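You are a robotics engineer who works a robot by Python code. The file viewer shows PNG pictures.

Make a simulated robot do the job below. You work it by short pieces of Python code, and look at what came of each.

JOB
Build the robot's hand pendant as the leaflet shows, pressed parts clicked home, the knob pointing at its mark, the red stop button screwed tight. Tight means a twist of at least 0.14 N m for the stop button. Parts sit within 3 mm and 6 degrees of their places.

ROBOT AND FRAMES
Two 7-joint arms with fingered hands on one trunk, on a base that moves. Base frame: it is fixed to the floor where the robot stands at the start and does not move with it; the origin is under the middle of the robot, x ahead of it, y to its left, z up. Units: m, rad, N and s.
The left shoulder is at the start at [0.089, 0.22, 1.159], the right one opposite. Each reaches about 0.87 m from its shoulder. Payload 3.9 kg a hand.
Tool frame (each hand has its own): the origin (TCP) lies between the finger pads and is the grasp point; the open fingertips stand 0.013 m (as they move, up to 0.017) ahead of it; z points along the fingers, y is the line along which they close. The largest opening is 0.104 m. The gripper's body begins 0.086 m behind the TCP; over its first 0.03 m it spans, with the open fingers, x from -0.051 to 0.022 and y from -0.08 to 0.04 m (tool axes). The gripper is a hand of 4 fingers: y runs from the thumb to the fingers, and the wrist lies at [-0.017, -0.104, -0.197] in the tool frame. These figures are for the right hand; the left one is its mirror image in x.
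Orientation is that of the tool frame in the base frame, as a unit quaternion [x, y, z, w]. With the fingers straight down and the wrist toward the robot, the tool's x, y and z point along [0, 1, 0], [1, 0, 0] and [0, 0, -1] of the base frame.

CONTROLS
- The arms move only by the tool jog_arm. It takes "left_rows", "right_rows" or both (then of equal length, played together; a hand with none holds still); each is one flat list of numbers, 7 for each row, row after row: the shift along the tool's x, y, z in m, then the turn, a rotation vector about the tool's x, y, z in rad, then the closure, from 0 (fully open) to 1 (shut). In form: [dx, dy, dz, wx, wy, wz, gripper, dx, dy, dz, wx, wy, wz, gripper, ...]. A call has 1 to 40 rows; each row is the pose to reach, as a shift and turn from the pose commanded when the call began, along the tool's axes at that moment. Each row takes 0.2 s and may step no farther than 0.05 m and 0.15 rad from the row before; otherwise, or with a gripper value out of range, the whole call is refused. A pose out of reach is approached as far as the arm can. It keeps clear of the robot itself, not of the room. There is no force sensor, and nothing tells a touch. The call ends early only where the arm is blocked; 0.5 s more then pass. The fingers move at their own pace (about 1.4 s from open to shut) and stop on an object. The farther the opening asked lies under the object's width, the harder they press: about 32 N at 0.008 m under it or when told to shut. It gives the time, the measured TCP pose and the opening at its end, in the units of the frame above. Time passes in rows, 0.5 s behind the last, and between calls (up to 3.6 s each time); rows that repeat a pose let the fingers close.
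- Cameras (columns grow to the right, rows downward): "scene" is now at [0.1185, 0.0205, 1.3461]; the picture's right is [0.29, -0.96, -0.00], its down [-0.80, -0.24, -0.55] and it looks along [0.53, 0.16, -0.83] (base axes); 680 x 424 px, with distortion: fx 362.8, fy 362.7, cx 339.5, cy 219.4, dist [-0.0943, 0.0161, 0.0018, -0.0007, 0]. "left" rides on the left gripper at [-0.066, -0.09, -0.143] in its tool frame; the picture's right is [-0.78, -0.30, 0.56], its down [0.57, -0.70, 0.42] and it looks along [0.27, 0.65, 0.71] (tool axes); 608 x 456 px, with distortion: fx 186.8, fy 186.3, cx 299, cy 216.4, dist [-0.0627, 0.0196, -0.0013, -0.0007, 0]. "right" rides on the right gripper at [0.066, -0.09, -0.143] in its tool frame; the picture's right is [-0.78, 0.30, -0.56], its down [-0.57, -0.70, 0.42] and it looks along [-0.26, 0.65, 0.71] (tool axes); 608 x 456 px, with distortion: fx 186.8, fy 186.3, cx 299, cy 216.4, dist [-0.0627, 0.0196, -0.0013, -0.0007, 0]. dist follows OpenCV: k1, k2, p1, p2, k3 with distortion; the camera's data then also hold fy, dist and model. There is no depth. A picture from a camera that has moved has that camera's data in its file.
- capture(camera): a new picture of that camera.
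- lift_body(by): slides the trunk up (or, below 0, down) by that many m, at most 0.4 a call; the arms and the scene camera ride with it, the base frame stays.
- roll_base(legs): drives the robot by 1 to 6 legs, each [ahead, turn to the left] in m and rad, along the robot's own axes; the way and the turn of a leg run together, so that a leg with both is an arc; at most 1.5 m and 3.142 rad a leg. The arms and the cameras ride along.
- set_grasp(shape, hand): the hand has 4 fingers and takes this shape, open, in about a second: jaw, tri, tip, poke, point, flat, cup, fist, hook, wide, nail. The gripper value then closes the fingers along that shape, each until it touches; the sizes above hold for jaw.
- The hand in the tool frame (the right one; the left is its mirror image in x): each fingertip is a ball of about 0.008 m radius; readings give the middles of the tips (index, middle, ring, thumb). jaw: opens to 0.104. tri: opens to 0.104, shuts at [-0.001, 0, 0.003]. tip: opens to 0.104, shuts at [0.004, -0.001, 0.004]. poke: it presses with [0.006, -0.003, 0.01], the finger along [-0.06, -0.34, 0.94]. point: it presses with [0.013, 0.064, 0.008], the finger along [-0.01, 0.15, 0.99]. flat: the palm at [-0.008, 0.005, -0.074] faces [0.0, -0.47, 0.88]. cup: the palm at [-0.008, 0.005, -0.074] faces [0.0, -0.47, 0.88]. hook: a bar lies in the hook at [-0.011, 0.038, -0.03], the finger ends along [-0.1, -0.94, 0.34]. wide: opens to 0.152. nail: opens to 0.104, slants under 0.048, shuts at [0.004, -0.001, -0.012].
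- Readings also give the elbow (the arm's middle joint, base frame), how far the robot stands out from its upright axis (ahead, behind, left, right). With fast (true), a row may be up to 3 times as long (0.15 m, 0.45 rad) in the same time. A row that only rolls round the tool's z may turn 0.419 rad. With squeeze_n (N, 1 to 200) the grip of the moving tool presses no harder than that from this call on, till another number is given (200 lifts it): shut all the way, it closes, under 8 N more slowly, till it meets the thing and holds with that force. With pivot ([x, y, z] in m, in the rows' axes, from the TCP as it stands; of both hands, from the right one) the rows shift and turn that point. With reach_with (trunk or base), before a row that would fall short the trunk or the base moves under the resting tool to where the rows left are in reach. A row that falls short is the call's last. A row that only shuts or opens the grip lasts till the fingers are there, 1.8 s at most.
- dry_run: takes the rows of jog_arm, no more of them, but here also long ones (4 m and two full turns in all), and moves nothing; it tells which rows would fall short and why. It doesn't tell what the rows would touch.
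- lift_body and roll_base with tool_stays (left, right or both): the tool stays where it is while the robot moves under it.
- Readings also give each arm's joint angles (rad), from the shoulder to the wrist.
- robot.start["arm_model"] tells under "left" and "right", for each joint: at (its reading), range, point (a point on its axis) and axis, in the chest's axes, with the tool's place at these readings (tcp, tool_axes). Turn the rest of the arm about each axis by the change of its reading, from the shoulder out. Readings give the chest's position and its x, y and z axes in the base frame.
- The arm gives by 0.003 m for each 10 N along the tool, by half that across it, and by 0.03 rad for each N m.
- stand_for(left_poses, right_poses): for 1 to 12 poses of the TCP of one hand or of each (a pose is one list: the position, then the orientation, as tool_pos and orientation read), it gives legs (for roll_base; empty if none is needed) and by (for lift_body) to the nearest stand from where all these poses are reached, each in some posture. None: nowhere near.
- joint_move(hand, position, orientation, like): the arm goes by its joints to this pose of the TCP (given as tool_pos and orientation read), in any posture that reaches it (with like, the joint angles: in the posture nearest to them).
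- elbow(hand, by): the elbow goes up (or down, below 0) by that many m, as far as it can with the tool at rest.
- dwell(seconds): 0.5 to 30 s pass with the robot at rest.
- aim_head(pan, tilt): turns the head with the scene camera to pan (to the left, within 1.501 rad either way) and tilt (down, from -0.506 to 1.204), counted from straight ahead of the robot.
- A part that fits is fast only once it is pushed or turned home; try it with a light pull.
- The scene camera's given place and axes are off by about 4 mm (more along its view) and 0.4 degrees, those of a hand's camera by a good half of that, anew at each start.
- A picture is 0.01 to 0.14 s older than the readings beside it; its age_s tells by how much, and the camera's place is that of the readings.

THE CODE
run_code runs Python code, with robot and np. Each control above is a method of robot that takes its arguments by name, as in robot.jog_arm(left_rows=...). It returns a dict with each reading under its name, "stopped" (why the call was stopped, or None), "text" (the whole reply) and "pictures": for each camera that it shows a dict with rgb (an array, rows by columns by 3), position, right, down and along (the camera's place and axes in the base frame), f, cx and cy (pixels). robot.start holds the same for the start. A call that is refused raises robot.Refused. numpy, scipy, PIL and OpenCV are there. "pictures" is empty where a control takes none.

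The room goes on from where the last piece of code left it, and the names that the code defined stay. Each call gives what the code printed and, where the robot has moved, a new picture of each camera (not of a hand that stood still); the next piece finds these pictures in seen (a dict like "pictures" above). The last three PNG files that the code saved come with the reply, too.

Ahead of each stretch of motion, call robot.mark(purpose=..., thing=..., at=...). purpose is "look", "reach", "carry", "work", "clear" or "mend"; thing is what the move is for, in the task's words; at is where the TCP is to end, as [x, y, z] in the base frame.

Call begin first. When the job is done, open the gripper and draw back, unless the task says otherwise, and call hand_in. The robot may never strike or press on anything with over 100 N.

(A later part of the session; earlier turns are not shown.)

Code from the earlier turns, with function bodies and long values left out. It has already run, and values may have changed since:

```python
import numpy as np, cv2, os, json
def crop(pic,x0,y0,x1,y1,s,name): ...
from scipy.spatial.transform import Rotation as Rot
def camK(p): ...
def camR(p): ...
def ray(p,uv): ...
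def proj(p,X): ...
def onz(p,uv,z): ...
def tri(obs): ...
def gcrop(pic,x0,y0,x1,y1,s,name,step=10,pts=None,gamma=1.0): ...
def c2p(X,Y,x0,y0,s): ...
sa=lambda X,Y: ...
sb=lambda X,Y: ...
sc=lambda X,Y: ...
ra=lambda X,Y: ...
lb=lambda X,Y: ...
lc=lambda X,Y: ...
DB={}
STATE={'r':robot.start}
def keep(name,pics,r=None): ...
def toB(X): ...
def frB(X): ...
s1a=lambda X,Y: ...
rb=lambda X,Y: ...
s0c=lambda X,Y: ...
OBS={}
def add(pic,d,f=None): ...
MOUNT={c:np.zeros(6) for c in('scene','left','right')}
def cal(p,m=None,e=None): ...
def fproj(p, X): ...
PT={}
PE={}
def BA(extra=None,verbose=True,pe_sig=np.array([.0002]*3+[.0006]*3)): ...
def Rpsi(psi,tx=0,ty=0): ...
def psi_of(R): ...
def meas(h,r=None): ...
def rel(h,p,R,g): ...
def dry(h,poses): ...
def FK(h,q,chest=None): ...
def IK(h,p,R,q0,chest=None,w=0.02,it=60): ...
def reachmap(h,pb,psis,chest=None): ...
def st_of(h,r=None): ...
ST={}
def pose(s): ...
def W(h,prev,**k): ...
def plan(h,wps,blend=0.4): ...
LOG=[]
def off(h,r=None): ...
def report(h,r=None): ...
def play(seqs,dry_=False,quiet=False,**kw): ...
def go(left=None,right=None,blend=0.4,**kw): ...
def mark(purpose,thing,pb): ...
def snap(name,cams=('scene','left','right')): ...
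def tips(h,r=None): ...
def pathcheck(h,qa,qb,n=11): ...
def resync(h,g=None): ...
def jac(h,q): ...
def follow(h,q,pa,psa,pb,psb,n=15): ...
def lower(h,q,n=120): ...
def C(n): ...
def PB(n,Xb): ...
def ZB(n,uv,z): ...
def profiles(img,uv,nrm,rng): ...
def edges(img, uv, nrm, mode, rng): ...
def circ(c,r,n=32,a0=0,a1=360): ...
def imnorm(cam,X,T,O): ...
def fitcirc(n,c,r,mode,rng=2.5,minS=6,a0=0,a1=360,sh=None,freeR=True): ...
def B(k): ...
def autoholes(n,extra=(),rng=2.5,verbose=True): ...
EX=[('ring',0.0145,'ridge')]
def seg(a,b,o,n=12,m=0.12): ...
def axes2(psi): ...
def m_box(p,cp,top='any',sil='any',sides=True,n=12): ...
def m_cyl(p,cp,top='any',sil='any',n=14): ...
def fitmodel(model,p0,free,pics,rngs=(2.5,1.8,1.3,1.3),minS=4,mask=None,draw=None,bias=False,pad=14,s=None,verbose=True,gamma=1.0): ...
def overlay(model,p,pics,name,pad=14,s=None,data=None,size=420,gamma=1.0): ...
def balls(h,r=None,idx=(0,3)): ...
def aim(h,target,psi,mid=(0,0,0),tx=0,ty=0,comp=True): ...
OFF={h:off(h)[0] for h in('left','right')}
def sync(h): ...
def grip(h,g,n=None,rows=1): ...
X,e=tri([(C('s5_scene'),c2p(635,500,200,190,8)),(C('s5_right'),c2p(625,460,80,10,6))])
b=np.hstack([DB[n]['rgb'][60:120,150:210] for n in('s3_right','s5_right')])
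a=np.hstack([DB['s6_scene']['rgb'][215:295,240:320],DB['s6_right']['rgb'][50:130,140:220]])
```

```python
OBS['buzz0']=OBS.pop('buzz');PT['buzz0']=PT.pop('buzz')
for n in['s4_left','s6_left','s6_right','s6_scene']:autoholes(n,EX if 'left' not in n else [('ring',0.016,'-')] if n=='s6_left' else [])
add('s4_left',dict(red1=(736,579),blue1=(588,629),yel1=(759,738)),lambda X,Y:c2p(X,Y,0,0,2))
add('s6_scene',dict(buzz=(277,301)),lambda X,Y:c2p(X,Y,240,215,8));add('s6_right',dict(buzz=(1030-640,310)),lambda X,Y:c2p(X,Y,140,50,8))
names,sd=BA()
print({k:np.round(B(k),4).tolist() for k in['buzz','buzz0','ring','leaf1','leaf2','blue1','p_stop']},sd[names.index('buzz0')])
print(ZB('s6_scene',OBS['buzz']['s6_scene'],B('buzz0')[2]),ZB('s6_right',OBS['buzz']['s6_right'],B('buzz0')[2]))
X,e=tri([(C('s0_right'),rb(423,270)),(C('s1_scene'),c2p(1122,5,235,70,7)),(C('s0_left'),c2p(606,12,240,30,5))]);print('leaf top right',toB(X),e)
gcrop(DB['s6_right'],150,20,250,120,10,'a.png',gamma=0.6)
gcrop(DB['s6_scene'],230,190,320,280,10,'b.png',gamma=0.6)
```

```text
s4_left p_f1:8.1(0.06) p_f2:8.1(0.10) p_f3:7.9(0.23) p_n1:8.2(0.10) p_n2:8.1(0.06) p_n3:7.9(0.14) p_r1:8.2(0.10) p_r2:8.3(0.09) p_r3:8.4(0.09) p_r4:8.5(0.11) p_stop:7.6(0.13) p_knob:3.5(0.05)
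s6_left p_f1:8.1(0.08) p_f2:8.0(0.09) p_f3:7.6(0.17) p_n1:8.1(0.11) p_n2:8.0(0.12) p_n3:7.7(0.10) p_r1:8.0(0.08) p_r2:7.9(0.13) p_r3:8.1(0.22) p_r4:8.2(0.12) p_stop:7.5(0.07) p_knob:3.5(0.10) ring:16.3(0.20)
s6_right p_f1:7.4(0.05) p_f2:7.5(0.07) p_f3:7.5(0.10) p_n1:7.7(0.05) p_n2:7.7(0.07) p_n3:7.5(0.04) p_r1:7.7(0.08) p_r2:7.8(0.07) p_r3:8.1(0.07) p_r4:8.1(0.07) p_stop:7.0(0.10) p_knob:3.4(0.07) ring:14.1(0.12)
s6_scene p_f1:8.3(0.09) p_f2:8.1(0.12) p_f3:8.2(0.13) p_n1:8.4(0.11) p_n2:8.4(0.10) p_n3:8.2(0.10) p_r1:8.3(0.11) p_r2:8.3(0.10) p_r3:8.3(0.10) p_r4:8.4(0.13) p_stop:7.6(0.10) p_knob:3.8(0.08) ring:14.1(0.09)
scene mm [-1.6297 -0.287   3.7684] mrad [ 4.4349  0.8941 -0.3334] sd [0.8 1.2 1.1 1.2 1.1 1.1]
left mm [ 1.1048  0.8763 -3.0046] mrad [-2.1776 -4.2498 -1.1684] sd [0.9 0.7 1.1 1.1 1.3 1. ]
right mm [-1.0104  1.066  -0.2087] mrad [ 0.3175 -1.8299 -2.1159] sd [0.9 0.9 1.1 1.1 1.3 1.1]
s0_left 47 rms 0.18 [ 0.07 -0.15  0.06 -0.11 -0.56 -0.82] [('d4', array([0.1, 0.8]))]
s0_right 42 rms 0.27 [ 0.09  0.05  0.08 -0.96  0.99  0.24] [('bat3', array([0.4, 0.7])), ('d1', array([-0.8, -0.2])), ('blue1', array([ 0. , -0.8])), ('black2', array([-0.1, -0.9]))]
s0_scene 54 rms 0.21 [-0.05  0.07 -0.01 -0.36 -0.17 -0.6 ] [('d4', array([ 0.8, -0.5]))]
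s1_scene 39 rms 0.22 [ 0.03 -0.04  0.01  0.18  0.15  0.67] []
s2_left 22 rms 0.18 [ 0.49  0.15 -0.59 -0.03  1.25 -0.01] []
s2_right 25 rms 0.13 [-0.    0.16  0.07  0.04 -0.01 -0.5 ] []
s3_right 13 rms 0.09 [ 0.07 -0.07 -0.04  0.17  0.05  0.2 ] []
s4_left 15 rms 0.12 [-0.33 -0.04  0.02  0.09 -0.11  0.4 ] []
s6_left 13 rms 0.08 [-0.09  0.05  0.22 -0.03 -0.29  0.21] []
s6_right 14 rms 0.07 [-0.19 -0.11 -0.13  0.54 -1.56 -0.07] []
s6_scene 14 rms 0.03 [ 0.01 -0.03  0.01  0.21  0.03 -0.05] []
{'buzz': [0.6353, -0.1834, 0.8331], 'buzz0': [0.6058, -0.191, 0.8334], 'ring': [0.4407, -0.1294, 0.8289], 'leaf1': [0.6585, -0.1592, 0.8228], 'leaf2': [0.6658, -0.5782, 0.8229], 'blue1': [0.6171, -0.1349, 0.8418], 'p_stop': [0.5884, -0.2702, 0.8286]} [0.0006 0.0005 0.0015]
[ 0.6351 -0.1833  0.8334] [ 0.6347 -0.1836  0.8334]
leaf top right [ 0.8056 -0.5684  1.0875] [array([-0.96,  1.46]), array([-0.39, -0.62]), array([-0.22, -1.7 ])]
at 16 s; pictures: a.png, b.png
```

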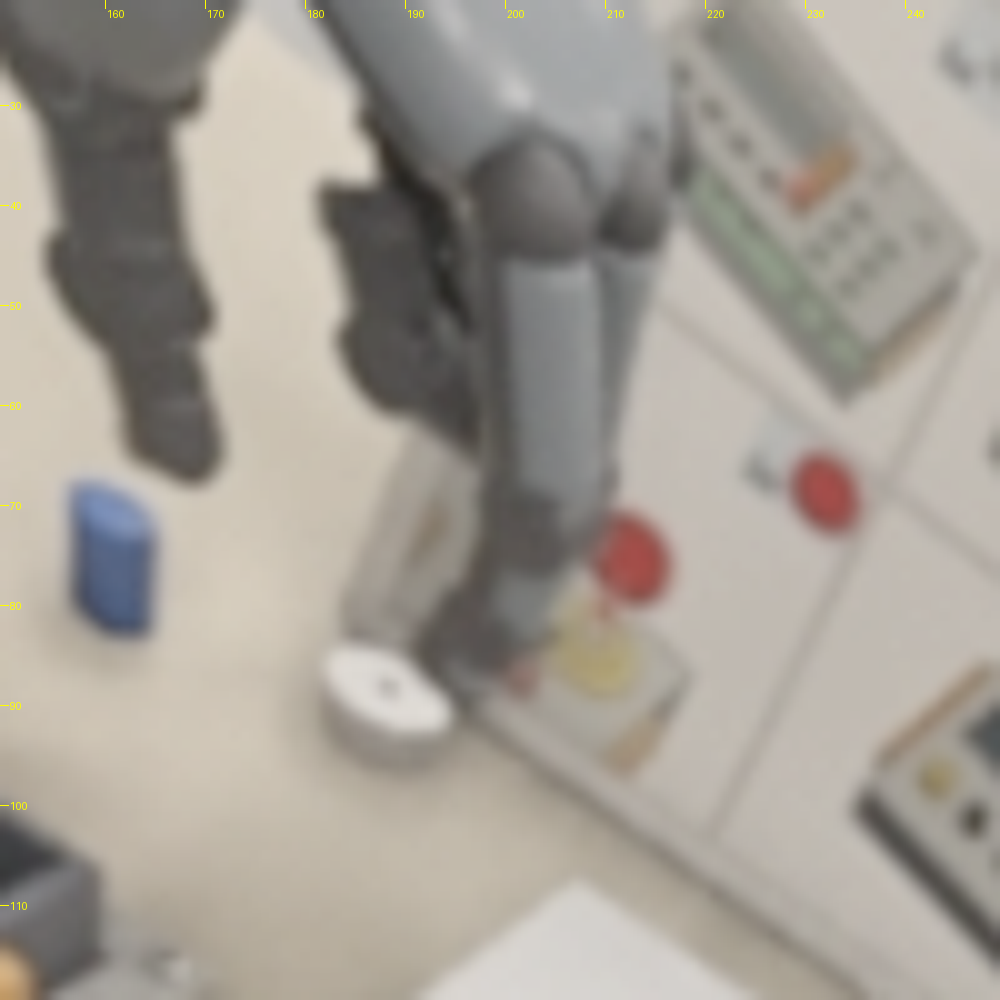

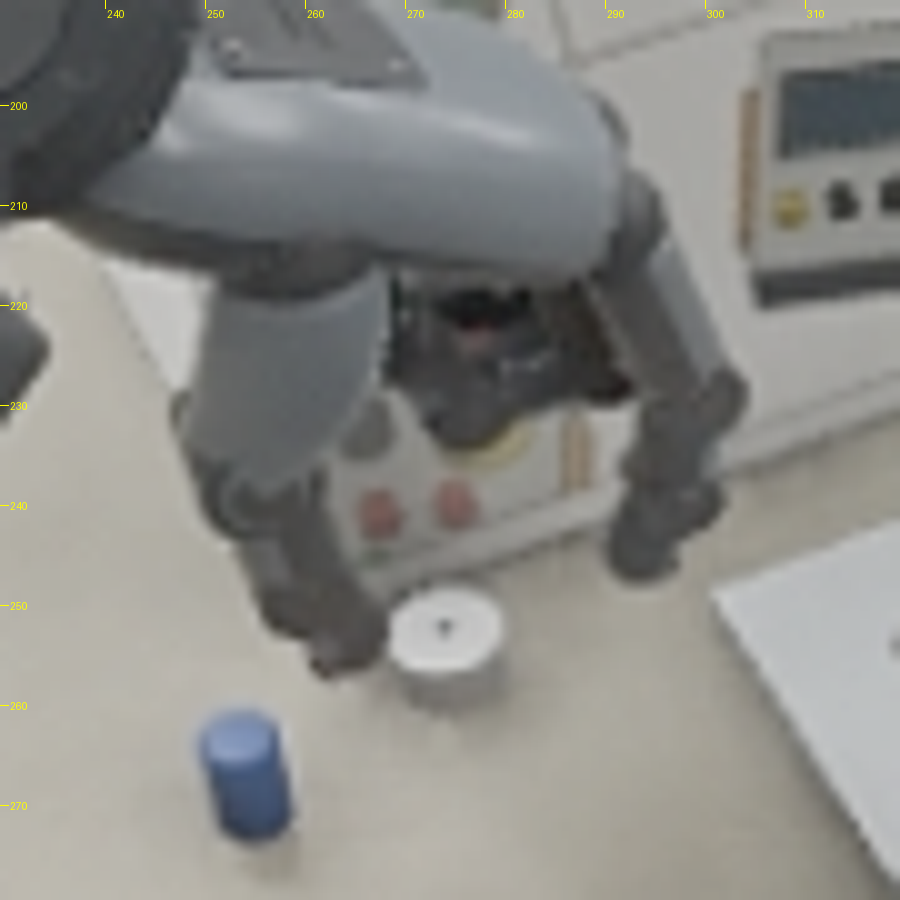

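```python
for k in OBS:
    if k.startswith('p_') or k in('ring','buzz0','red1','blue1','yel1','pin2'): OBS[k].pop('s2_left',None)
sync('left')
tg=aim('left',[0.635,-0.1835,0.8312],-96,(-0.0038,-0.0005,0.0037),ty=18)
mark('mend','buzzer',tg)
w=[dict(p=tg+[-0.002,0,0.028],psi=-96,ty=18,g=0.64,v=0.1),dict(p=tg,v=0.05)]
print(go(left=w,dry_=True)[:60])
r=go(left=w)
print(tips('left')[[0,3]]);snap('s7')
crop(DB['s7_left'],250,190,370,320,6,'a.png')
a=np.hstack([DB['s7_scene']['rgb'][215:295,240:320],DB['s7_right']['rgb'][50:130,140:220]]);gcrop(a,0,0,160,80,7,'b.png',gamma=0.7,step=1000)
```

```text
every row is in reach
left fingertips at the last pose, as n
left t 18.1 tcp [ 0.6366 -0.1831  0.8365] psi -96.1 off mm [-1.4  1.3  1.1] deg [ 0.09 -0.13 -0.02] gap 0.0384 stopped None
[[ 0.6265 -0.2072  0.8306]
 [ 0.6401 -0.156   0.8336]]
at 18 s; pictures: scene, left, a.png, b.png
```

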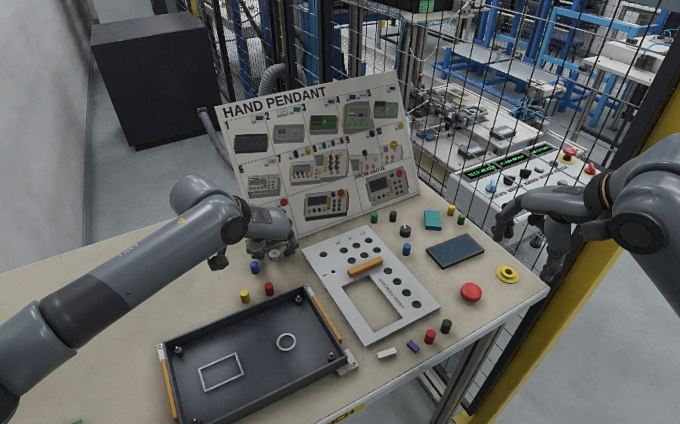

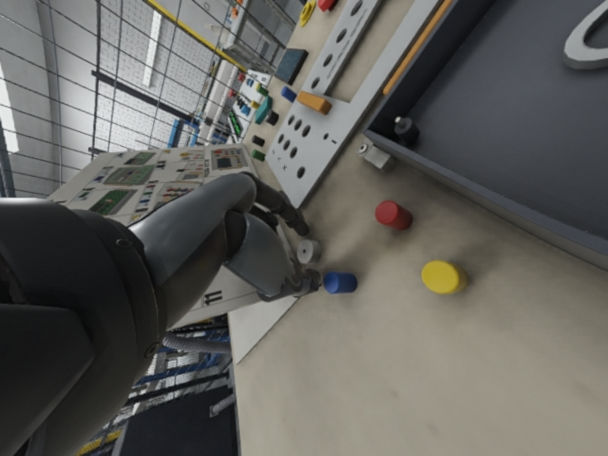

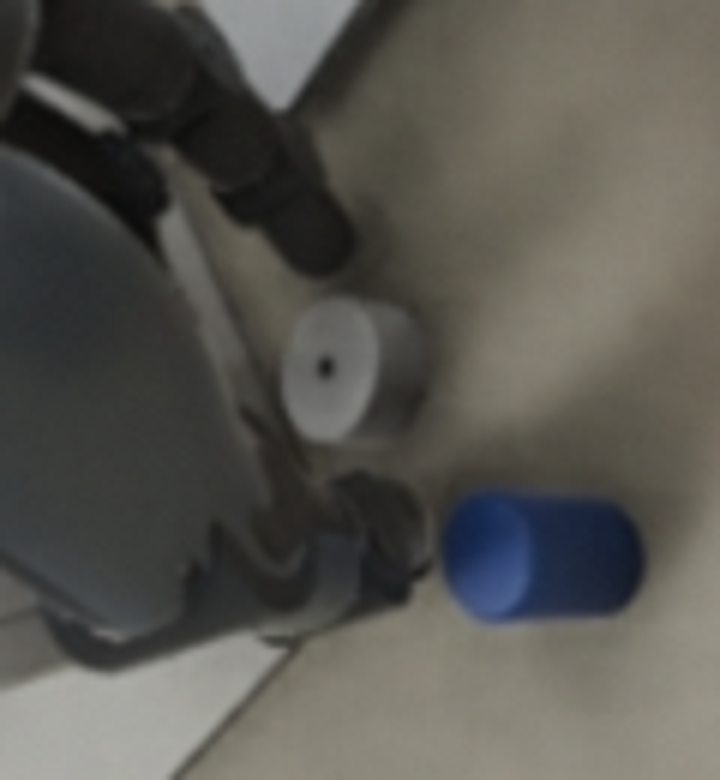

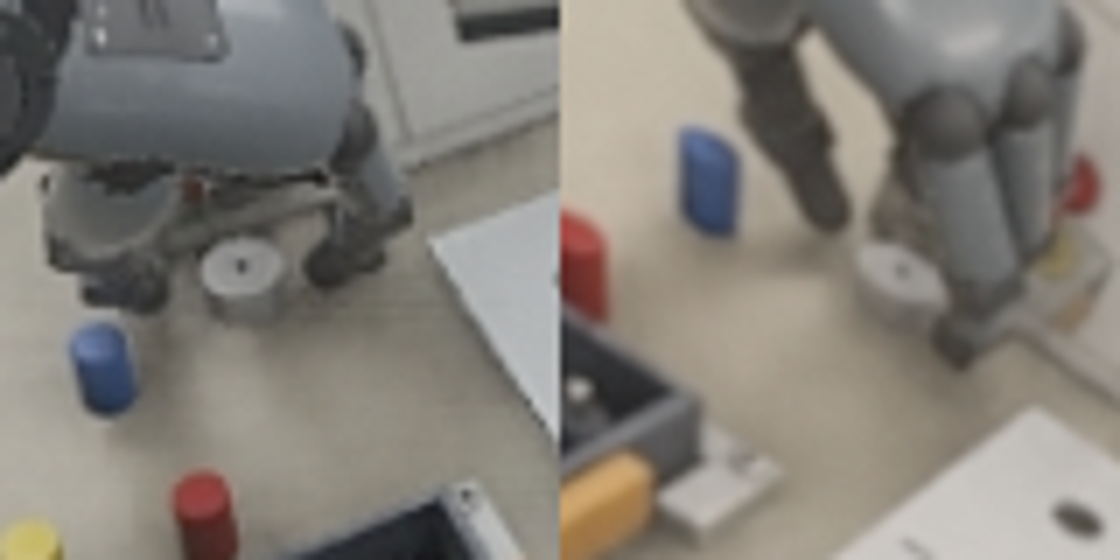

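```python
add('s7_left',dict(buzz=(326,368),blue1=(490,555)),lambda X,Y:c2p(X,Y,250,190,6));autoholes('s7_left')
s=ST['left'].copy();s[:3]+=[0.0012,-0.0012,-0.0008];s[4]=-2.5;s2=s.copy();s2[6]=1
mark('reach','buzzer',s[:3])
r=play({'left':np.array([s,s2])},squeeze_n=15)
print(np.array(r['left_fingertips'])*1e3,tips('left')[[0,3]]);snap('s8')
crop(DB['s8_left'],270,210,350,290,8,'a.png')
```

```text
s7_left p_f1:7.8(0.08) p_f2:7.9(0.09) p_f3:7.7(0.11) p_n1:8.0(0.09) p_n2:8.0(0.11) p_n3:7.9(0.09) p_r1:8.0(0.13) p_r2:8.1(0.13) p_r3:8.2(0.11) p_stop:7.4(0.12) p_knob:3.5(0.07)
left t 19.9 tcp [ 0.6365 -0.1835  0.8357] psi -95.3 off mm [-2.7  2.1  1.1] deg [ 0.16 -0.06 -0.05] gap 0.0215 stopped None
[[ -8.1  16.1   4.2]
 [ 11.3  -3.2 -50.3]
 [ 30.8  -7.4 -59.1]
 [  1.5 -19.2   2. ]] [[ 0.6284 -0.1991  0.8299]
 [ 0.6406 -0.1647  0.8335]]
at 20 s; pictures: scene, left, a.png
```

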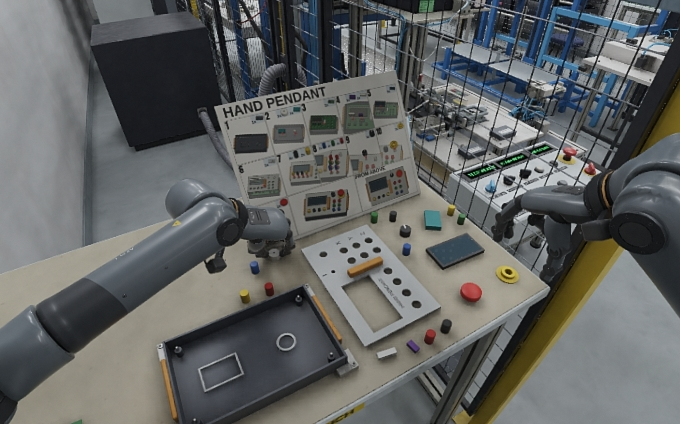

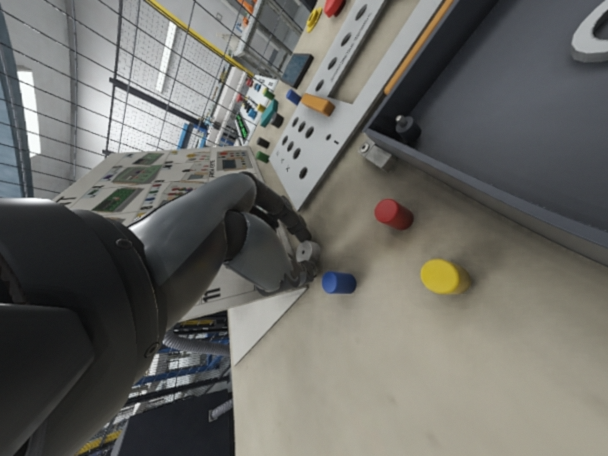

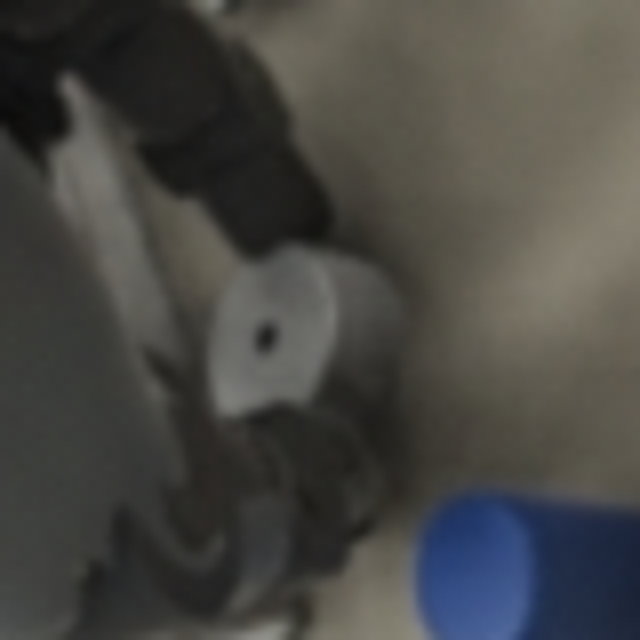

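```python
def inhand(h,Xb,r=None):
    p,R=meas(h,r);return R.T@(frB(Xb)-p)
def outhand(h,x,r=None):
    p,R=meas(h,r);return toB(p+R@np.array(x))
c=ZB('s8_left',c2p(266,338,270,210,8),0.8332);print(c)
hb=inhand('left',[c[0],c[1],0.8327]);print(hb)
ring=B('ring');OFF['left']=np.array([-0.001,0.001,0.0005])
tg=aim('left',[ring[0],ring[1],0.8290+0.010+0.006],-96,hb,tx=-2.5,ty=18)
mark('carry','buzzer',tg)
p0=ST['left'][:3]
w=[dict(p=p0+[-0.004,0,0.05],v=0.08),dict(p=tg+[0.01,0,0.04],v=0.18),dict(p=tg,v=0.07)]
print(go(left=w,dry_=True)[:60])
r=go(left=w);snap('s9')
print(outhand('left',hb))
crop(DB['s9_left'],270,200,370,300,8,'a.png')
uv=PB('s9_scene',ring)[0].astype(int);crop(DB['s9_scene'],uv[0]-40,uv[1]-50,uv[0]+40,uv[1]+30,8,'b.png');print(uv)
uv=PB('s9_right',ring)[0].astype(int);crop(DB['s9_right'],uv[0]-45,uv[1]-50,uv[0]+35,uv[1]+30,8,'c.png');print(uv)
```

```text
[ 0.6352 -0.1816  0.8332]
[-0.0023 -0.0019  0.0023]
every row is in reach
left fingertips at the last pose, as n
left t 23.0 tcp [ 0.4425 -0.1311  0.8472] psi -95.3 off mm [-0.5  1.2 -0.3] deg [ 0.16 -0.06 -0.05] gap 0.0193 stopped None
[ 0.4412 -0.1292  0.8442]
[285 341]
[ 71 105]
at 23 s; pictures: scene, left, a.png, b.png, c.png
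```

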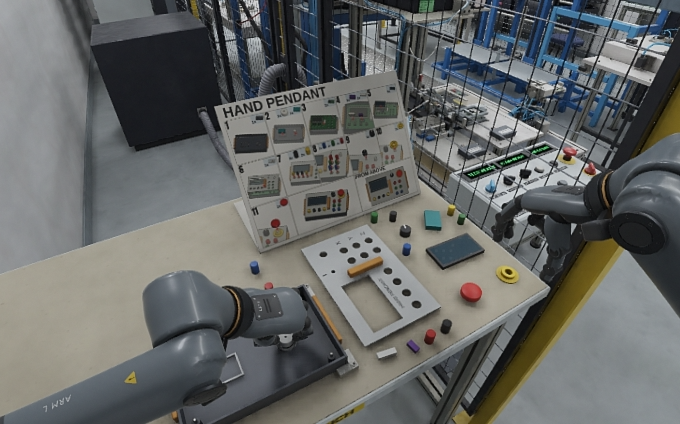

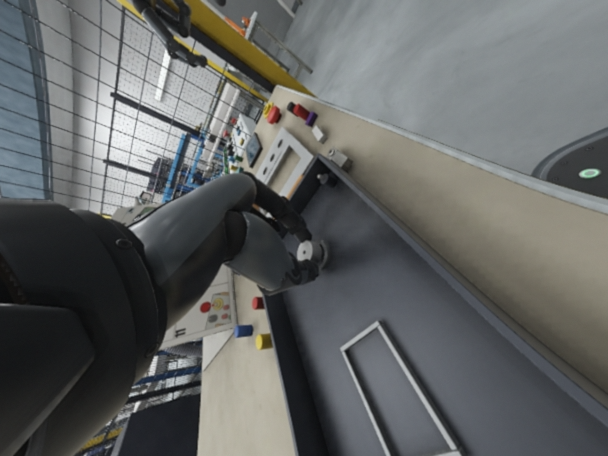

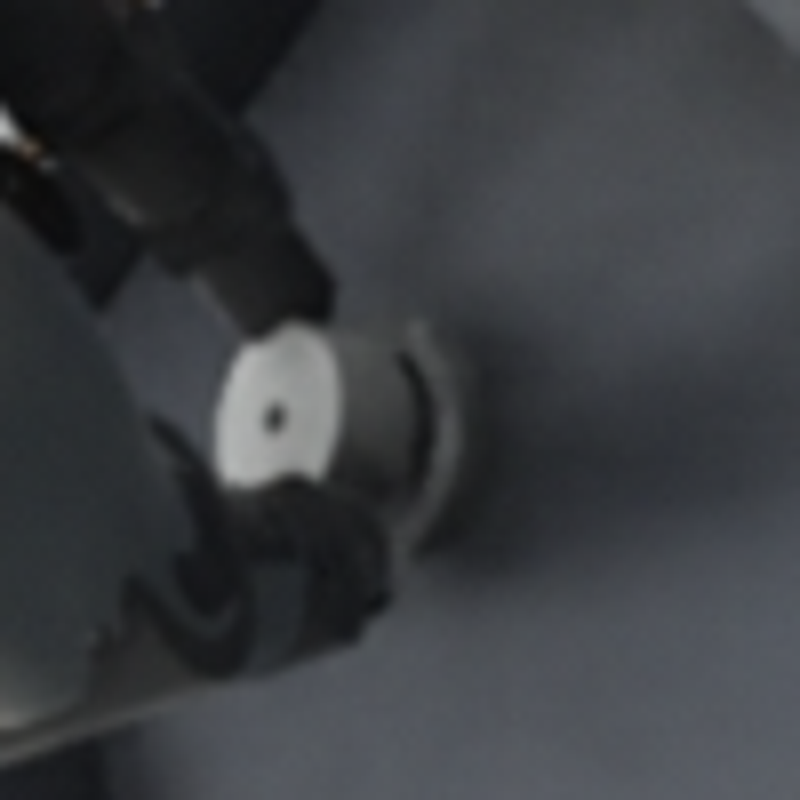

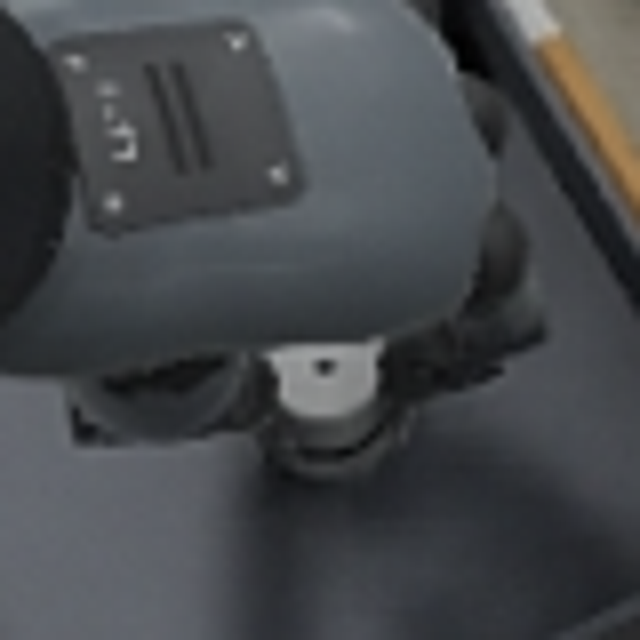

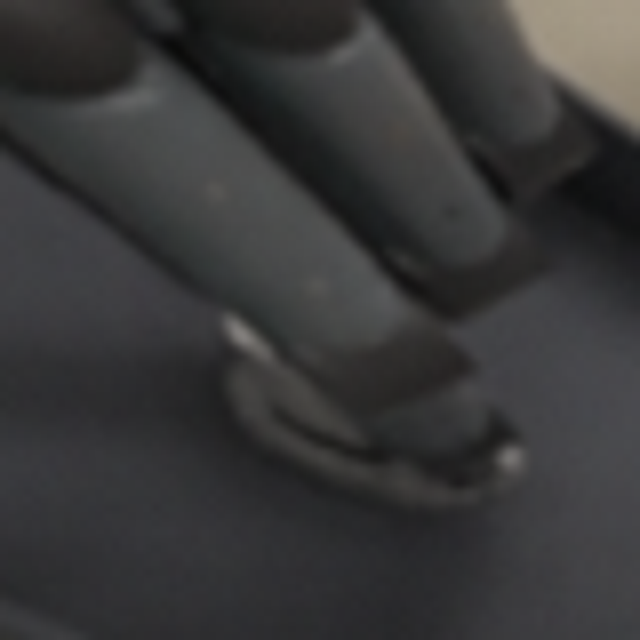

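```python
X,e=tri([(C('s9_left'),c2p(274,418,270,200,8)),(C('s9_scene'),c2p(325,366,245,291,8))]);X=toB(X);print(X,e,ring)
def multi(*ms):
    return lambda p,cp:[e for m,q in ms for e in m(q,cp)]
m_ring=lambda p,cp:[circ([p['u'],p['v'],p['z']],p['r'],32)+('-',),circ([p['u'],p['v'],p['z']],p['ri'],32)+('+',)]
pr=dict(u=ring[0],v=ring[1],z=ring[2],r=0.016,ri=0.0125)
pr=fitmodel(m_ring,pr,['u','v','z','r','ri'],['s0_scene','s1_scene','s0_left','s6_left','s3_right'])
c=outhand('left',hb)
overlay(multi((m_ring,pr),(m_cyl,dict(u=c[0],v=c[1],z=c[2],r=0.012,h=0.01))),{},['s9_left','s9_scene','s9_right'],'a.png',pad=6,gamma=0.55,size=480)
```

```text
[ 0.4408 -0.1294  0.8446] [array([ 0.42, -0.38]), array([-0.2 , -0.28])] [ 0.4407 -0.1294  0.8289]
{'u': 440.7, 'v': -129.4, 'z': 828.9, 'r': 16.1, 'ri': 12.3} med 0.10 n [64, 64, 64, 64, 64]
at 23 s; pictures: a.png
```

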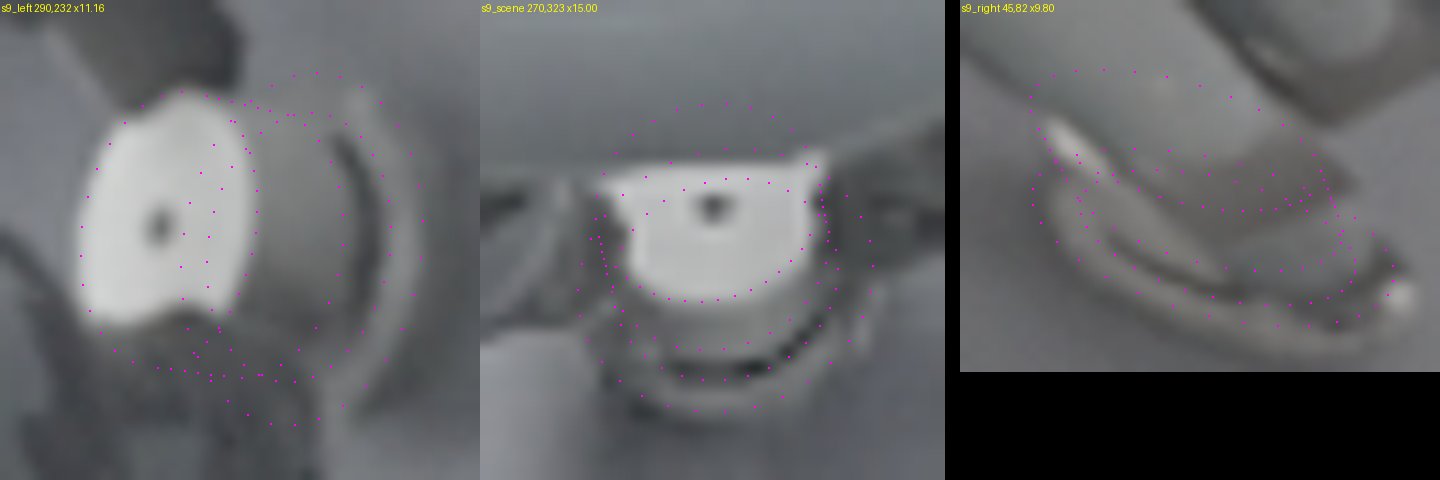

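```python
def settle(h):
    # fresh readings with the robot at rest
    return STATE['r']
mark('carry','buzzer',ST['left'][:3]+[0,0,-0.009])
r=go(left=[dict(d=[0,0,-0.009],v=0.015)],blend=0.2);snap('s10',('left','scene'))
X,e=tri([(C('s10_left'),PB('s10_left',outhand('left',hb))[0]),(C('s10_scene'),PB('s10_scene',outhand('left',hb))[0])])
c=outhand('left',hb);print(c,tips('left')[[0,3]])
overlay(multi((m_ring,pr),(m_cyl,dict(u=c[0],v=c[1],z=c[2],r=0.012,h=0.0115))),{},['s10_left','s10_scene'],'a.png',pad=6,gamma=0.55,size=480)
```

```text
left t 24.3 tcp [ 0.4422 -0.1311  0.8376] psi -95.3 off mm [-0.8  1.3 -0.9] deg [ 0.13 -0.17 -0.05] gap 0.0185 stopped None
[ 0.4409 -0.1291  0.8346] [[ 0.4345 -0.1459  0.8321]
 [ 0.4464 -0.1141  0.8342]]
at 24 s; pictures: scene, left, a.png
```

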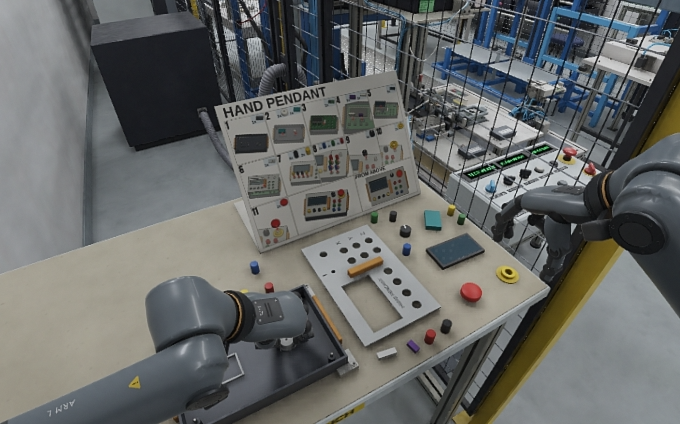

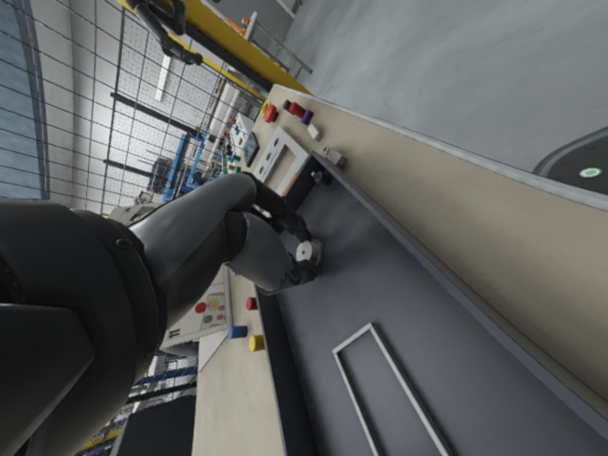

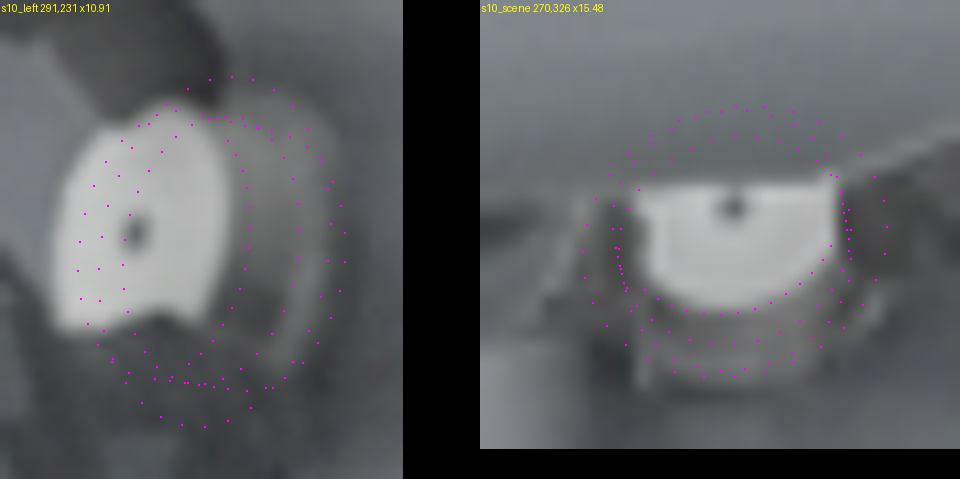

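```python
NOM={}
for h,ns in(('left',['s3_left','s1_left','s0_left']),('right',['s3_right','s0_right'])):
    n=ns[-1];p,R=meas(h,DB[n]['reading']);NOM[h]=(R.T@(DB[n]['position']-p),camR(DB[n])@R);print(h,NOM[h])
def toolof(n):
    h=DB[n]['cam'];t,Rc=NOM[h];R=camR(DB[n]).T@Rc
    return np.array(DB[n]['position'])-R@t,R
def OH(n,x):
    p,R=toolof(n);return toB(p+R@np.array(x))
def IH(n,Xb):
    p,R=toolof(n);return R.T@(frB(Xb)-p)
def offp(n):
    h=DB[n]['cam'];p,R=toolof(n);pc,Rc=pose(ST[h]);d=toB(p-pc)
    print(n,'tcp',toB(p),'off',np.round(d*1e3,1),np.round(np.degrees(toB(Rot.from_matrix(R@Rc.T).as_rotvec())),2));return d
snap('s11')
offp('s10_left');offp('s11_left');print(DB['s10_left']['age_s'])
c=OH('s11_left',hb);print(c)
pb=fitmodel(lambda p,cp:[circ([p['u'],p['v'],p['z']],0.012,30)+('-',)],dict(u=c[0],v=c[1],z=c[2]),['u','v','z'],['s11_left','s11_scene'])
overlay(multi((m_ring,pr),(m_cyl,dict(u=c[0],v=c[1],z=c[2],r=0.012,h=0.0115))),{},['s11_left','s11_scene'],'a.png',pad=6,gamma=0.55,size=480)
```

```text
left (array([-0.0648, -0.0919, -0.1444]), array([[-0.7745, -0.2972,  0.5585],
       [ 0.5745, -0.7   ,  0.4242],
       [ 0.2649,  0.6493,  0.7129]]))
right (array([ 0.0654, -0.0915, -0.1446]), array([[-0.7766,  0.2962, -0.556 ],
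       [-0.5731, -0.6988,  0.4281],
       [-0.2617,  0.6511,  0.7124]]))
s10_left tcp [ 0.4402 -0.1317  0.8383] off [-2.8  0.6 -0.2] [0.03 0.08 0.06]
s11_left tcp [ 0.4402 -0.1317  0.8383] off [-2.8  0.6 -0.2] [0.03 0.08 0.06]
0.018
[ 0.4389 -0.1298  0.8353]
{'u': 440.2, 'v': -128.8, 'z': 838.0} med 0.19 n [23, 14]
at 24 s; pictures: a.png
```

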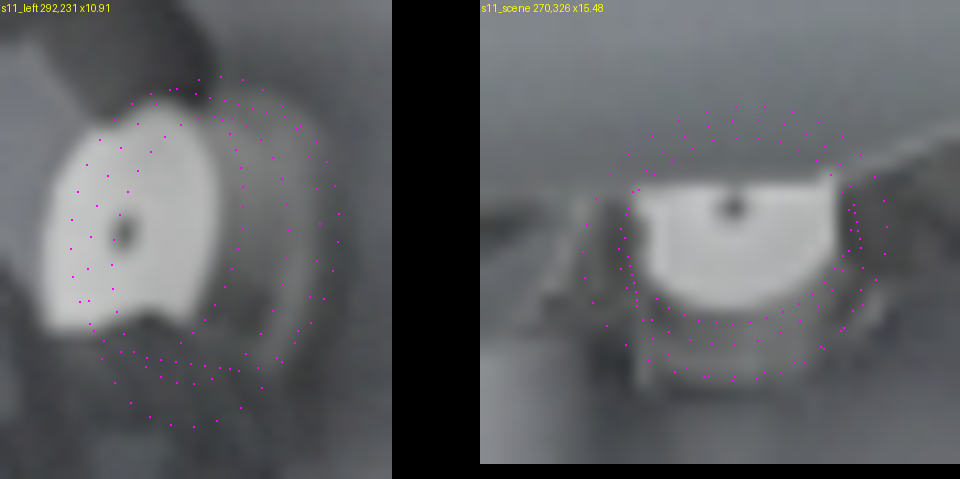

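```python
for n,p in DB.items():
    if p['cam']=='scene':continue
    h=p['cam'];P,R=meas(h,p['reading']);M=camR(p)@R
    Pk,Rk,_,_=FK(h,p['reading'][h+'_joint angles'],np.array(p['reading']['chest position']))
    print(n,p['reading']['time_s'],np.round(R.T@(p['position']-P)*1e3,1),np.round(Rot.from_matrix(M@NOM[h][1].T).as_rotvec()*1e3,1),'FK-read',np.round(toB(Pk-P)*1e3,1),p['age_s'],np.round(PE.get(n,np.zeros(6))*1e3,1))
```

```text
s0_right 0.0 [  65.4  -91.5 -144.6] [0. 0. 0.] FK-read [ 0.   0.2 -0.1] 0.044 [ 0.1  0.   0.1 -1.   1.   0.2]
s0_left 0.0 [ -64.8  -91.9 -144.4] [0. 0. 0.] FK-read [-0.1  1.8  1. ] 0.019 [ 0.1 -0.1  0.1 -0.1 -0.6 -0.8]
s2_left 5.8 [ -67.7  -90.8 -143.7] [3.7 0.7 1.1] FK-read [-0.8  1.2  0.3] 0.034 [ 0.5  0.1 -0.6 -0.   1.2 -0. ]
s2_right 5.8 [  66.8  -89.1 -143. ] [ 4.  -2.   1.8] FK-read [-0.1  0.2 -0.8] 0.026 [-0.   0.2  0.1  0.  -0.  -0.5]
s3_right 10.0 [  66.7  -89.8 -144.5] [ 5.7 -1.3  1.1] FK-read [0.7 1.  1.1] 0.04 [ 0.1 -0.1 -0.   0.2  0.1  0.2]
s3_left 10.0 [ -65.8  -90.3 -144.3] [1.3 0.5 1. ] FK-read [ 1.1 -0.1  2.6] 0.015 [0. 0. 0. 0. 0. 0.]
s4_left 11.8 [ -67.1  -90.9 -142.6] [ 0.8 -1.8 -0.6] FK-read [ 1.1 -0.2  0. ] 0.031 [-0.3 -0.   0.   0.1 -0.1  0.4]
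s5_left 14.3 [ -67.1  -90.9 -142.5] [ 0.6 -1.4 -0.2] FK-read [ 1.  -0.7  1. ] 0.038 [0. 0. 0. 0. 0. 0.]
s5_right 14.3 [  66.3  -89.9 -144.7] [ 6.  -1.6  1. ] FK-read [0.8 0.8 1.3] 0.03 [0. 0. 0. 0. 0. 0.]
s6_left 16.2 [ -67.3  -92.6 -143. ] [-0.7  0.2  1.5] FK-read [1.  0.9 0.6] 0.044 [-0.1  0.   0.2 -0.  -0.3  0.2]
s6_right 16.2 [  66.3  -89.9 -144.6] [ 6.1 -1.6  1. ] FK-read [0.8 0.8 1.3] 0.035 [-0.2 -0.1 -0.1  0.5 -1.6 -0.1]
s7_left 18.1 [ -66.7  -90.7 -142.7] [-1.1 -1.6  1.3] FK-read [1.4 0.2 0.6] 0.033 [0. 0. 0. 0. 0. 0.]
s7_right 18.1 [  66.4  -89.9 -144.6] [ 6.1 -1.8  1.1] FK-read [0.7 1.2 0.3] 0.024 [0. 0. 0. 0. 0. 0.]
s8_left 19.9 [ -66.   -90.2 -141.4] [ 1.  -1.3  4. ] FK-read [ 2.2 -0.4 -0.4] 0.038 [0. 0. 0. 0. 0. 0.]
s8_right 19.9 [  66.4  -90.  -144.6] [ 6.  -1.7  1.1] FK-read [0.4 0.5 0.1] 0.03 [0. 0. 0. 0. 0. 0.]
s9_left 23.0 [ -66.   -90.8 -143.5] [ 1.1 -0.5  1.5] FK-read [ 1.5 -0.7  1.2] 0.031 [0. 0. 0. 0. 0. 0.]
s9_right 23.0 [  66.4  -89.9 -144.7] [ 6.1 -1.7  1.1] FK-read [0.4 0.3 0.2] 0.022 [0. 0. 0. 0. 0. 0.]
s10_left 24.3 [ -66.1  -91.1 -145.8] [-0.9 -0.8  4.9] FK-read [ 0.4 -0.4  2.3] 0.018 [0. 0. 0. 0. 0. 0.]
s11_left 24.3 [ -66.1  -91.1 -145.8] [-0.9 -0.8  4.9] FK-read [ 0.4 -0.4  2.3] 0.018 [0. 0. 0. 0. 0. 0.]
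s11_right 24.3 [  66.4  -90.  -144.6] [ 5.9 -1.8  1.2] FK-read [0.2 0.4 0.2] 0.043 [0. 0. 0. 0. 0. 0.]
at 24 s; pictures: none, as the robot has not moved
```

```python
NOMT={'left':np.array([-0.0663,-0.0905,-0.1433]),'right':np.array([0.0663,-0.0905,-0.1433])}
NOMR={}
Ms=[camR(DB[n])@meas('left',DB[n]['reading'])[1] for n in['s0_left','s2_left','s3_left','s4_left','s6_left','s7_left','s8_left','s9_left','s10_left']]
NOMR['left']=Rot.from_matrix(Ms).mean().as_matrix()
Ms=[camR(DB[n])@meas('right',DB[n]['reading'])[1] for n in['s0_right','s2_right','s3_right']]
NOMR['right']=Rot.from_matrix(Ms).mean().as_matrix();print(NOMR)
for n in['s2_left','s3_left','s8_left']:autoholes(n,[('ring',0.016,'-')] if n in('s2_left','s3_left') else [])
add('s2_left',dict(buzz0=(160,981),red1=(353,1107),blue1=(137,1168),yel1=(384,1314),p_c1=(107,880),p_c3=(646,273),p_c4=(1001,560),p_c2=(68,588),pin2=(507,914)),lambda X,Y:c2p(X,Y,290,20,4))
sv=(dict(MOUNT),dict(PT),dict(PE))
names,sd=BA(verbose=False,pe_sig=np.array([.002]*3+[.004]*3))
for n in PE:
    p=DB[n];h=p['cam']
    if h=='scene':print(n,np.round(PE[n]*1e3,1));continue
    c=C(n);Rc=camR(c);P,R=meas(h,p['reading'])
    # tool pose implied by the resected camera (with mount), against reading and given camera
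    q=dict(p);q['position']=P+R@NOMT[h];q['right'],q['down'],q['along']=NOMR[h]@R.T;cB=cal(q);cA=cal(p)
    f=lambda cc:np.r_[(c['position']-cc['position'])@Rc.T,Rot.from_matrix(camR(cc)@Rc.T).as_rotvec()]*1e3
    print(n,'vs given',np.round(f(cA),1),'vs reading',np.round(f(cB),1))
print(MOUNT,B('ring'),B('p_stop'))
```

```text
{'left': array([[-0.7755, -0.2964,  0.5574],
       [ 0.5731, -0.7009,  0.4247],
       [ 0.2648,  0.6488,  0.7134]]), 'right': array([[-0.7757,  0.2962, -0.5572],
       [-0.573 , -0.7006,  0.4253],
       [-0.2644,  0.6492,  0.7132]])}
s2_left p_f1:7.9(0.07) p_f2:7.8(0.07) p_f3:7.8(0.06) p_n1:8.0(0.09) p_n2:8.0(0.08) p_n3:7.9(0.11) p_r1:7.9(0.08) p_r2:8.2(0.10) p_r3:8.2(0.10) p_r4:8.3(0.10) p_stop:7.6(0.08) p_knob:3.4(0.09) ring:16.1(0.11)
s3_left p_f1:8.0(0.09) p_f2:7.9(0.08) p_f3:7.7(0.07) p_n1:8.0(0.07) p_n2:8.0(0.09) p_n3:7.9(0.08) p_r1:7.9(0.08) p_r2:8.1(0.09) p_r3:8.1(0.10) p_r4:8.2(0.11) p_stop:7.4(0.07) p_knob:3.3(0.14) ring:15.8(0.21)
s8_left p_f1:7.9(0.10) p_f2:7.9(0.08) p_f3:7.9(0.13) p_n1:7.9(0.12) p_n2:7.9(0.09) p_n3:7.7(0.12) p_r1:8.0(0.11) p_r2:8.0(0.10) p_r3:8.0(0.12) p_r4:8.1(0.10) p_stop:7.4(0.09) p_knob:3.4(0.09)
s0_left vs given [ 1.8 -1.3 -0.6 -1.5 -5.4  0.1] vs reading [ 0.4  0.1 -1.8 -0.9 -6.   1.8]
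s0_right vs given [-0.1  0.2  0.1 -2.   0.6  0.3] vs reading [ 1.   0.9 -1.2  1.3 -0.5  1.3]
s0_scene [-0.6  0.5 -0.1  1.1 -0.3 -0.8]
s1_scene [ 0.8 -0.4  0.2  0.6 -0.7  2.5]
s2_left vs given [ 0.7  0.7 -0.2  0.8 -0.3 -0.8] vs reading [ 1.7 -0.  -1.  -2.4 -1.5 -0.3]
s2_right vs given [-0.1  1.2  0.6  1.7 -0.8  0.1] vs reading [-0.3  0.1  1.6  0.9  0.1 -0.7]
s3_right vs given [ 0.2 -0.3 -0.4 -1.3 -0.9 -0.5] vs reading [ 0.7 -1.5 -1.  -3.8 -0.7 -0.6]
s4_left vs given [-0.7 -0.5  0.3 -3.   0.5  1.1] vs reading [ 0.4 -0.4  0.4 -3.2  1.9  3.3]
s6_left vs given [-0.3  0.4  0.9 -0.1 -0.2  0.3] vs reading [ 1.3  1.4 -0.5  1.2 -0.9  0.4]
s6_right vs given [-0.5 -0.2 -0.4 -0.3 -2.  -1. ] vs reading [ 0.4 -1.2 -0.9 -3.2 -1.5 -1. ]
s6_scene [-0.5 -0.5  0.3  0.2  0.8 -0.4]
s3_left vs given [ 0.2  0.3 -0.2 -0.1  0.7  0.4] vs reading [-0.8 -0.  -0.7 -0.8 -0.3  1. ]
s7_left vs given [-0.5  0.6 -0.4  0.4 -0.1 -0.8] vs reading [ 0.2  0.8 -0.2  2.1  1.  -0.5]
s8_left vs given [-0.7  0.6 -1.2  1.3  0.3  1.5] vs reading [ 0.   1.4  0.4  0.9  1.1 -0.9]
{'scene': array([-0.0006, -0.0008,  0.0028,  0.0033, -0.0002,  0.0017]), 'left': array([ 0.0004,  0.0008, -0.0033, -0.0011, -0.0019,  0.001 ]), 'right': array([-0.0004,  0.0007, -0.0002, -0.0011, -0.0018, -0.0006])} [ 0.4412 -0.1292  0.8287] [ 0.5888 -0.2705  0.8284]
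at 24 s; pictures: none, as the robot has not moved
```

```python
def fuse(p):
    h=p['cam']
    if h=='scene' or 'given' in p:return
    p['given']=(np.array(p['position']),camR(p));P,R=meas(h,p['reading'])
    p['position']=(p['given'][0]+P+R@NOMT[h])/2
    p['right'],p['down'],p['along']=Rot.from_matrix([p['given'][1],NOMR[h]@R.T]).mean().as_matrix()
for p in DB.values():fuse(p)
_keep0=keep
def keep(name,pics,r=None):
    _keep0(name,pics,r)
    for k in pics:fuse(DB[name+'_'+k]);PE.pop(name+'_'+k,None)
NOM={h:(NOMT[h],NOMR[h]) for h in NOMT}
PES=np.array([.00055]*3+[.0013]*3)
names,sd=BA(pe_sig=PES,verbose=False);print(MOUNT,B('ring'),B('p_stop'),sd[names.index('ring')])
OFF['left']=np.array([-0.0012,0.0012,0.0])
PRESS={'left':np.array([-0.003,-0.0015,0.011]),'right':np.array([0.003,-0.0015,0.011])}
ring=B('ring')
tg=aim('left',[ring[0],ring[1],0.836],-90,PRESS['left'])
mark('work','buzzer',tg+[0,0,-0.008])
w=[dict(g=0.70,t=0.3),dict(z=tg[2]+0.006,v=0.05),dict(p=tg+[0,0,0.007],psi=-90,tx=0,ty=0,g=1,t=0.5),dict(t=0.2),dict(p=tg,v=0.03),dict(p=tg+[0,0,-0.009],v=0.015)]
r=go(left=w,blend=0.2,squeeze_n=200);print(np.array(r['left_fingertips'])*1e3,tips('left')[[0,3]]);snap('s12',('left','scene'));offp('s12_left')
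overlay(multi((m_ring,pr),(m_cyl,dict(u=ring[0],v=ring[1],z=0.836,r=0.012,h=0.007))),{},['s12_left','s12_scene'],'a.png',pad=12,gamma=0.55,size=480)
```

```text
{'scene': array([-0.0009, -0.0007,  0.0047,  0.004 ,  0.0002,  0.0011]), 'left': array([ 0.001 ,  0.001 , -0.0031, -0.0014, -0.0034,  0.0008]), 'right': array([-0.0009,  0.0007,  0.0005, -0.0004, -0.0025, -0.001 ])} [ 0.4413 -0.1296  0.8287] [ 0.5886 -0.2704  0.8286] [0.0007 0.0008 0.0013]
left t 27.2 tcp [ 0.445  -0.1314  0.8405] psi -90.0 off mm [-0.5  0.9  2.5] deg [-0.11  0.02  0.03] gap 0.0185 stopped None
[[ -8.3  15.6   3. ]
 [ 11.   -3.1 -56.9]
 [ 29.8  -5.  -63.6]
 [  4.7 -16.6   2.1]] [[ 0.4367 -0.1471  0.8375]
 [ 0.4497 -0.1148  0.8384]]
s12_left tcp [ 0.4445 -0.1311  0.8404] off [-1.   1.2  2.4] [-0.15 -0.04  0.04]
at 27 s; pictures: scene, left, a.png
```

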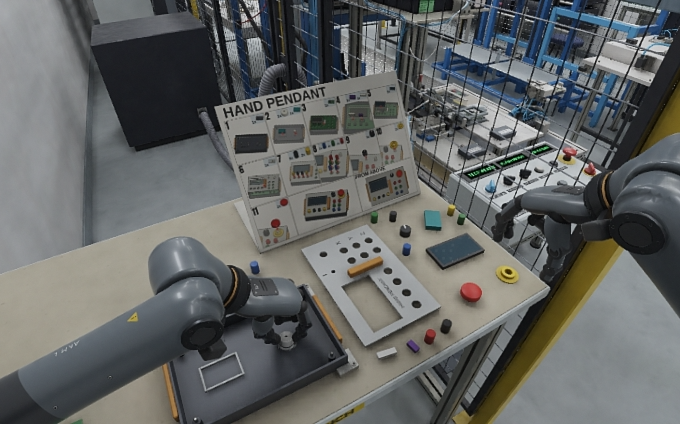

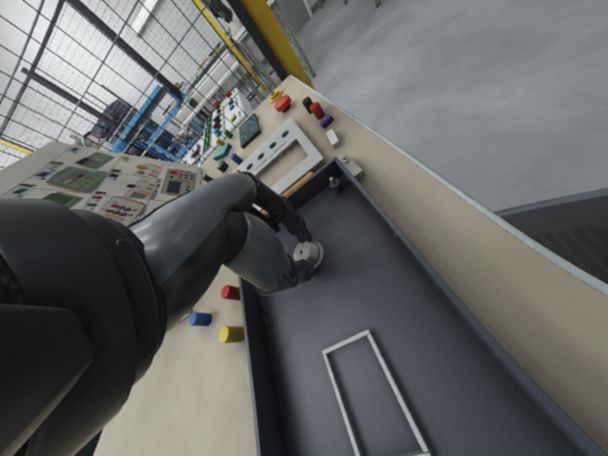

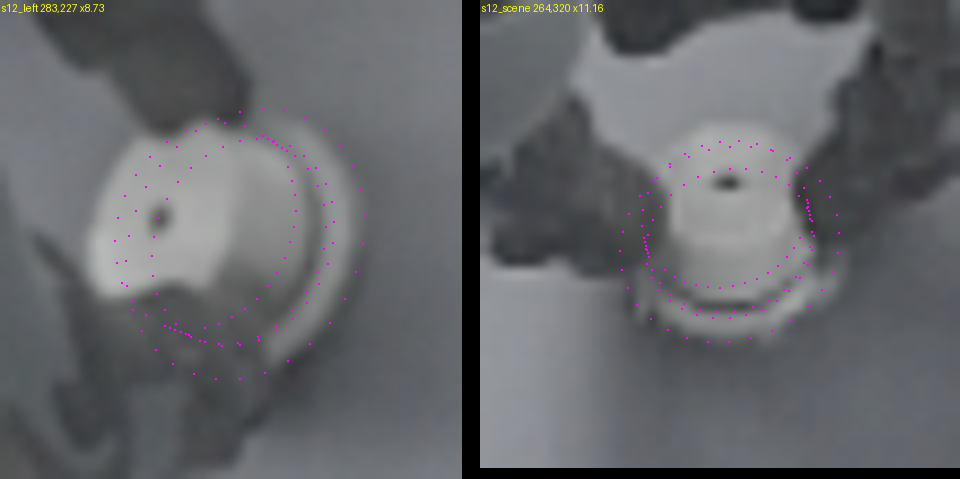

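```python
def tilt_circ(p,r,dz=0,n=30,a0=0,a1=360):
    Rt=Rot.from_rotvec(np.radians([p.get('tx',0),p.get('ty',0),0])).as_matrix()
    X,T,O=circ([0,0,dz],r,n,a0,a1)
    return X@Rt.T+[p['u'],p['v'],p['z']],T@Rt.T,O@Rt.T
X,e=tri([(C('s12_left'),c2p(159,218,283,227,8.73)),(C('s12_scene'),c2p(728-480,184,264,320,11.16))]);X=toB(X);print(X,e,OH('s12_left',hb))
mb=lambda p,cp:[tilt_circ(p,0.012,0,12,-40,40)+('-',),tilt_circ(p,0.012,0,12,140,220)+('-',),tilt_circ(p,0.012,-0.0105,12,140,220)+('-',)]
pb=fitmodel(mb,dict(u=X[0],v=X[1],z=X[2]-0.0003,tx=0,ty=15),['u','v','z','ty'],['s12_left','s12_scene'],minS=2,draw='a.png',gamma=0.55)
```

```text
[ 0.4445 -0.1316  0.8387] [array([ 0.41, -0.04]), array([-0.04, -0.26])] [ 0.4421 -0.1292  0.838 ]
{'u': 445.0, 'v': -131.7, 'z': 836.9, 'tx': 0.0, 'ty': 9.4} med 0.19 n [30, 36]
at 27 s; pictures: a.png
```

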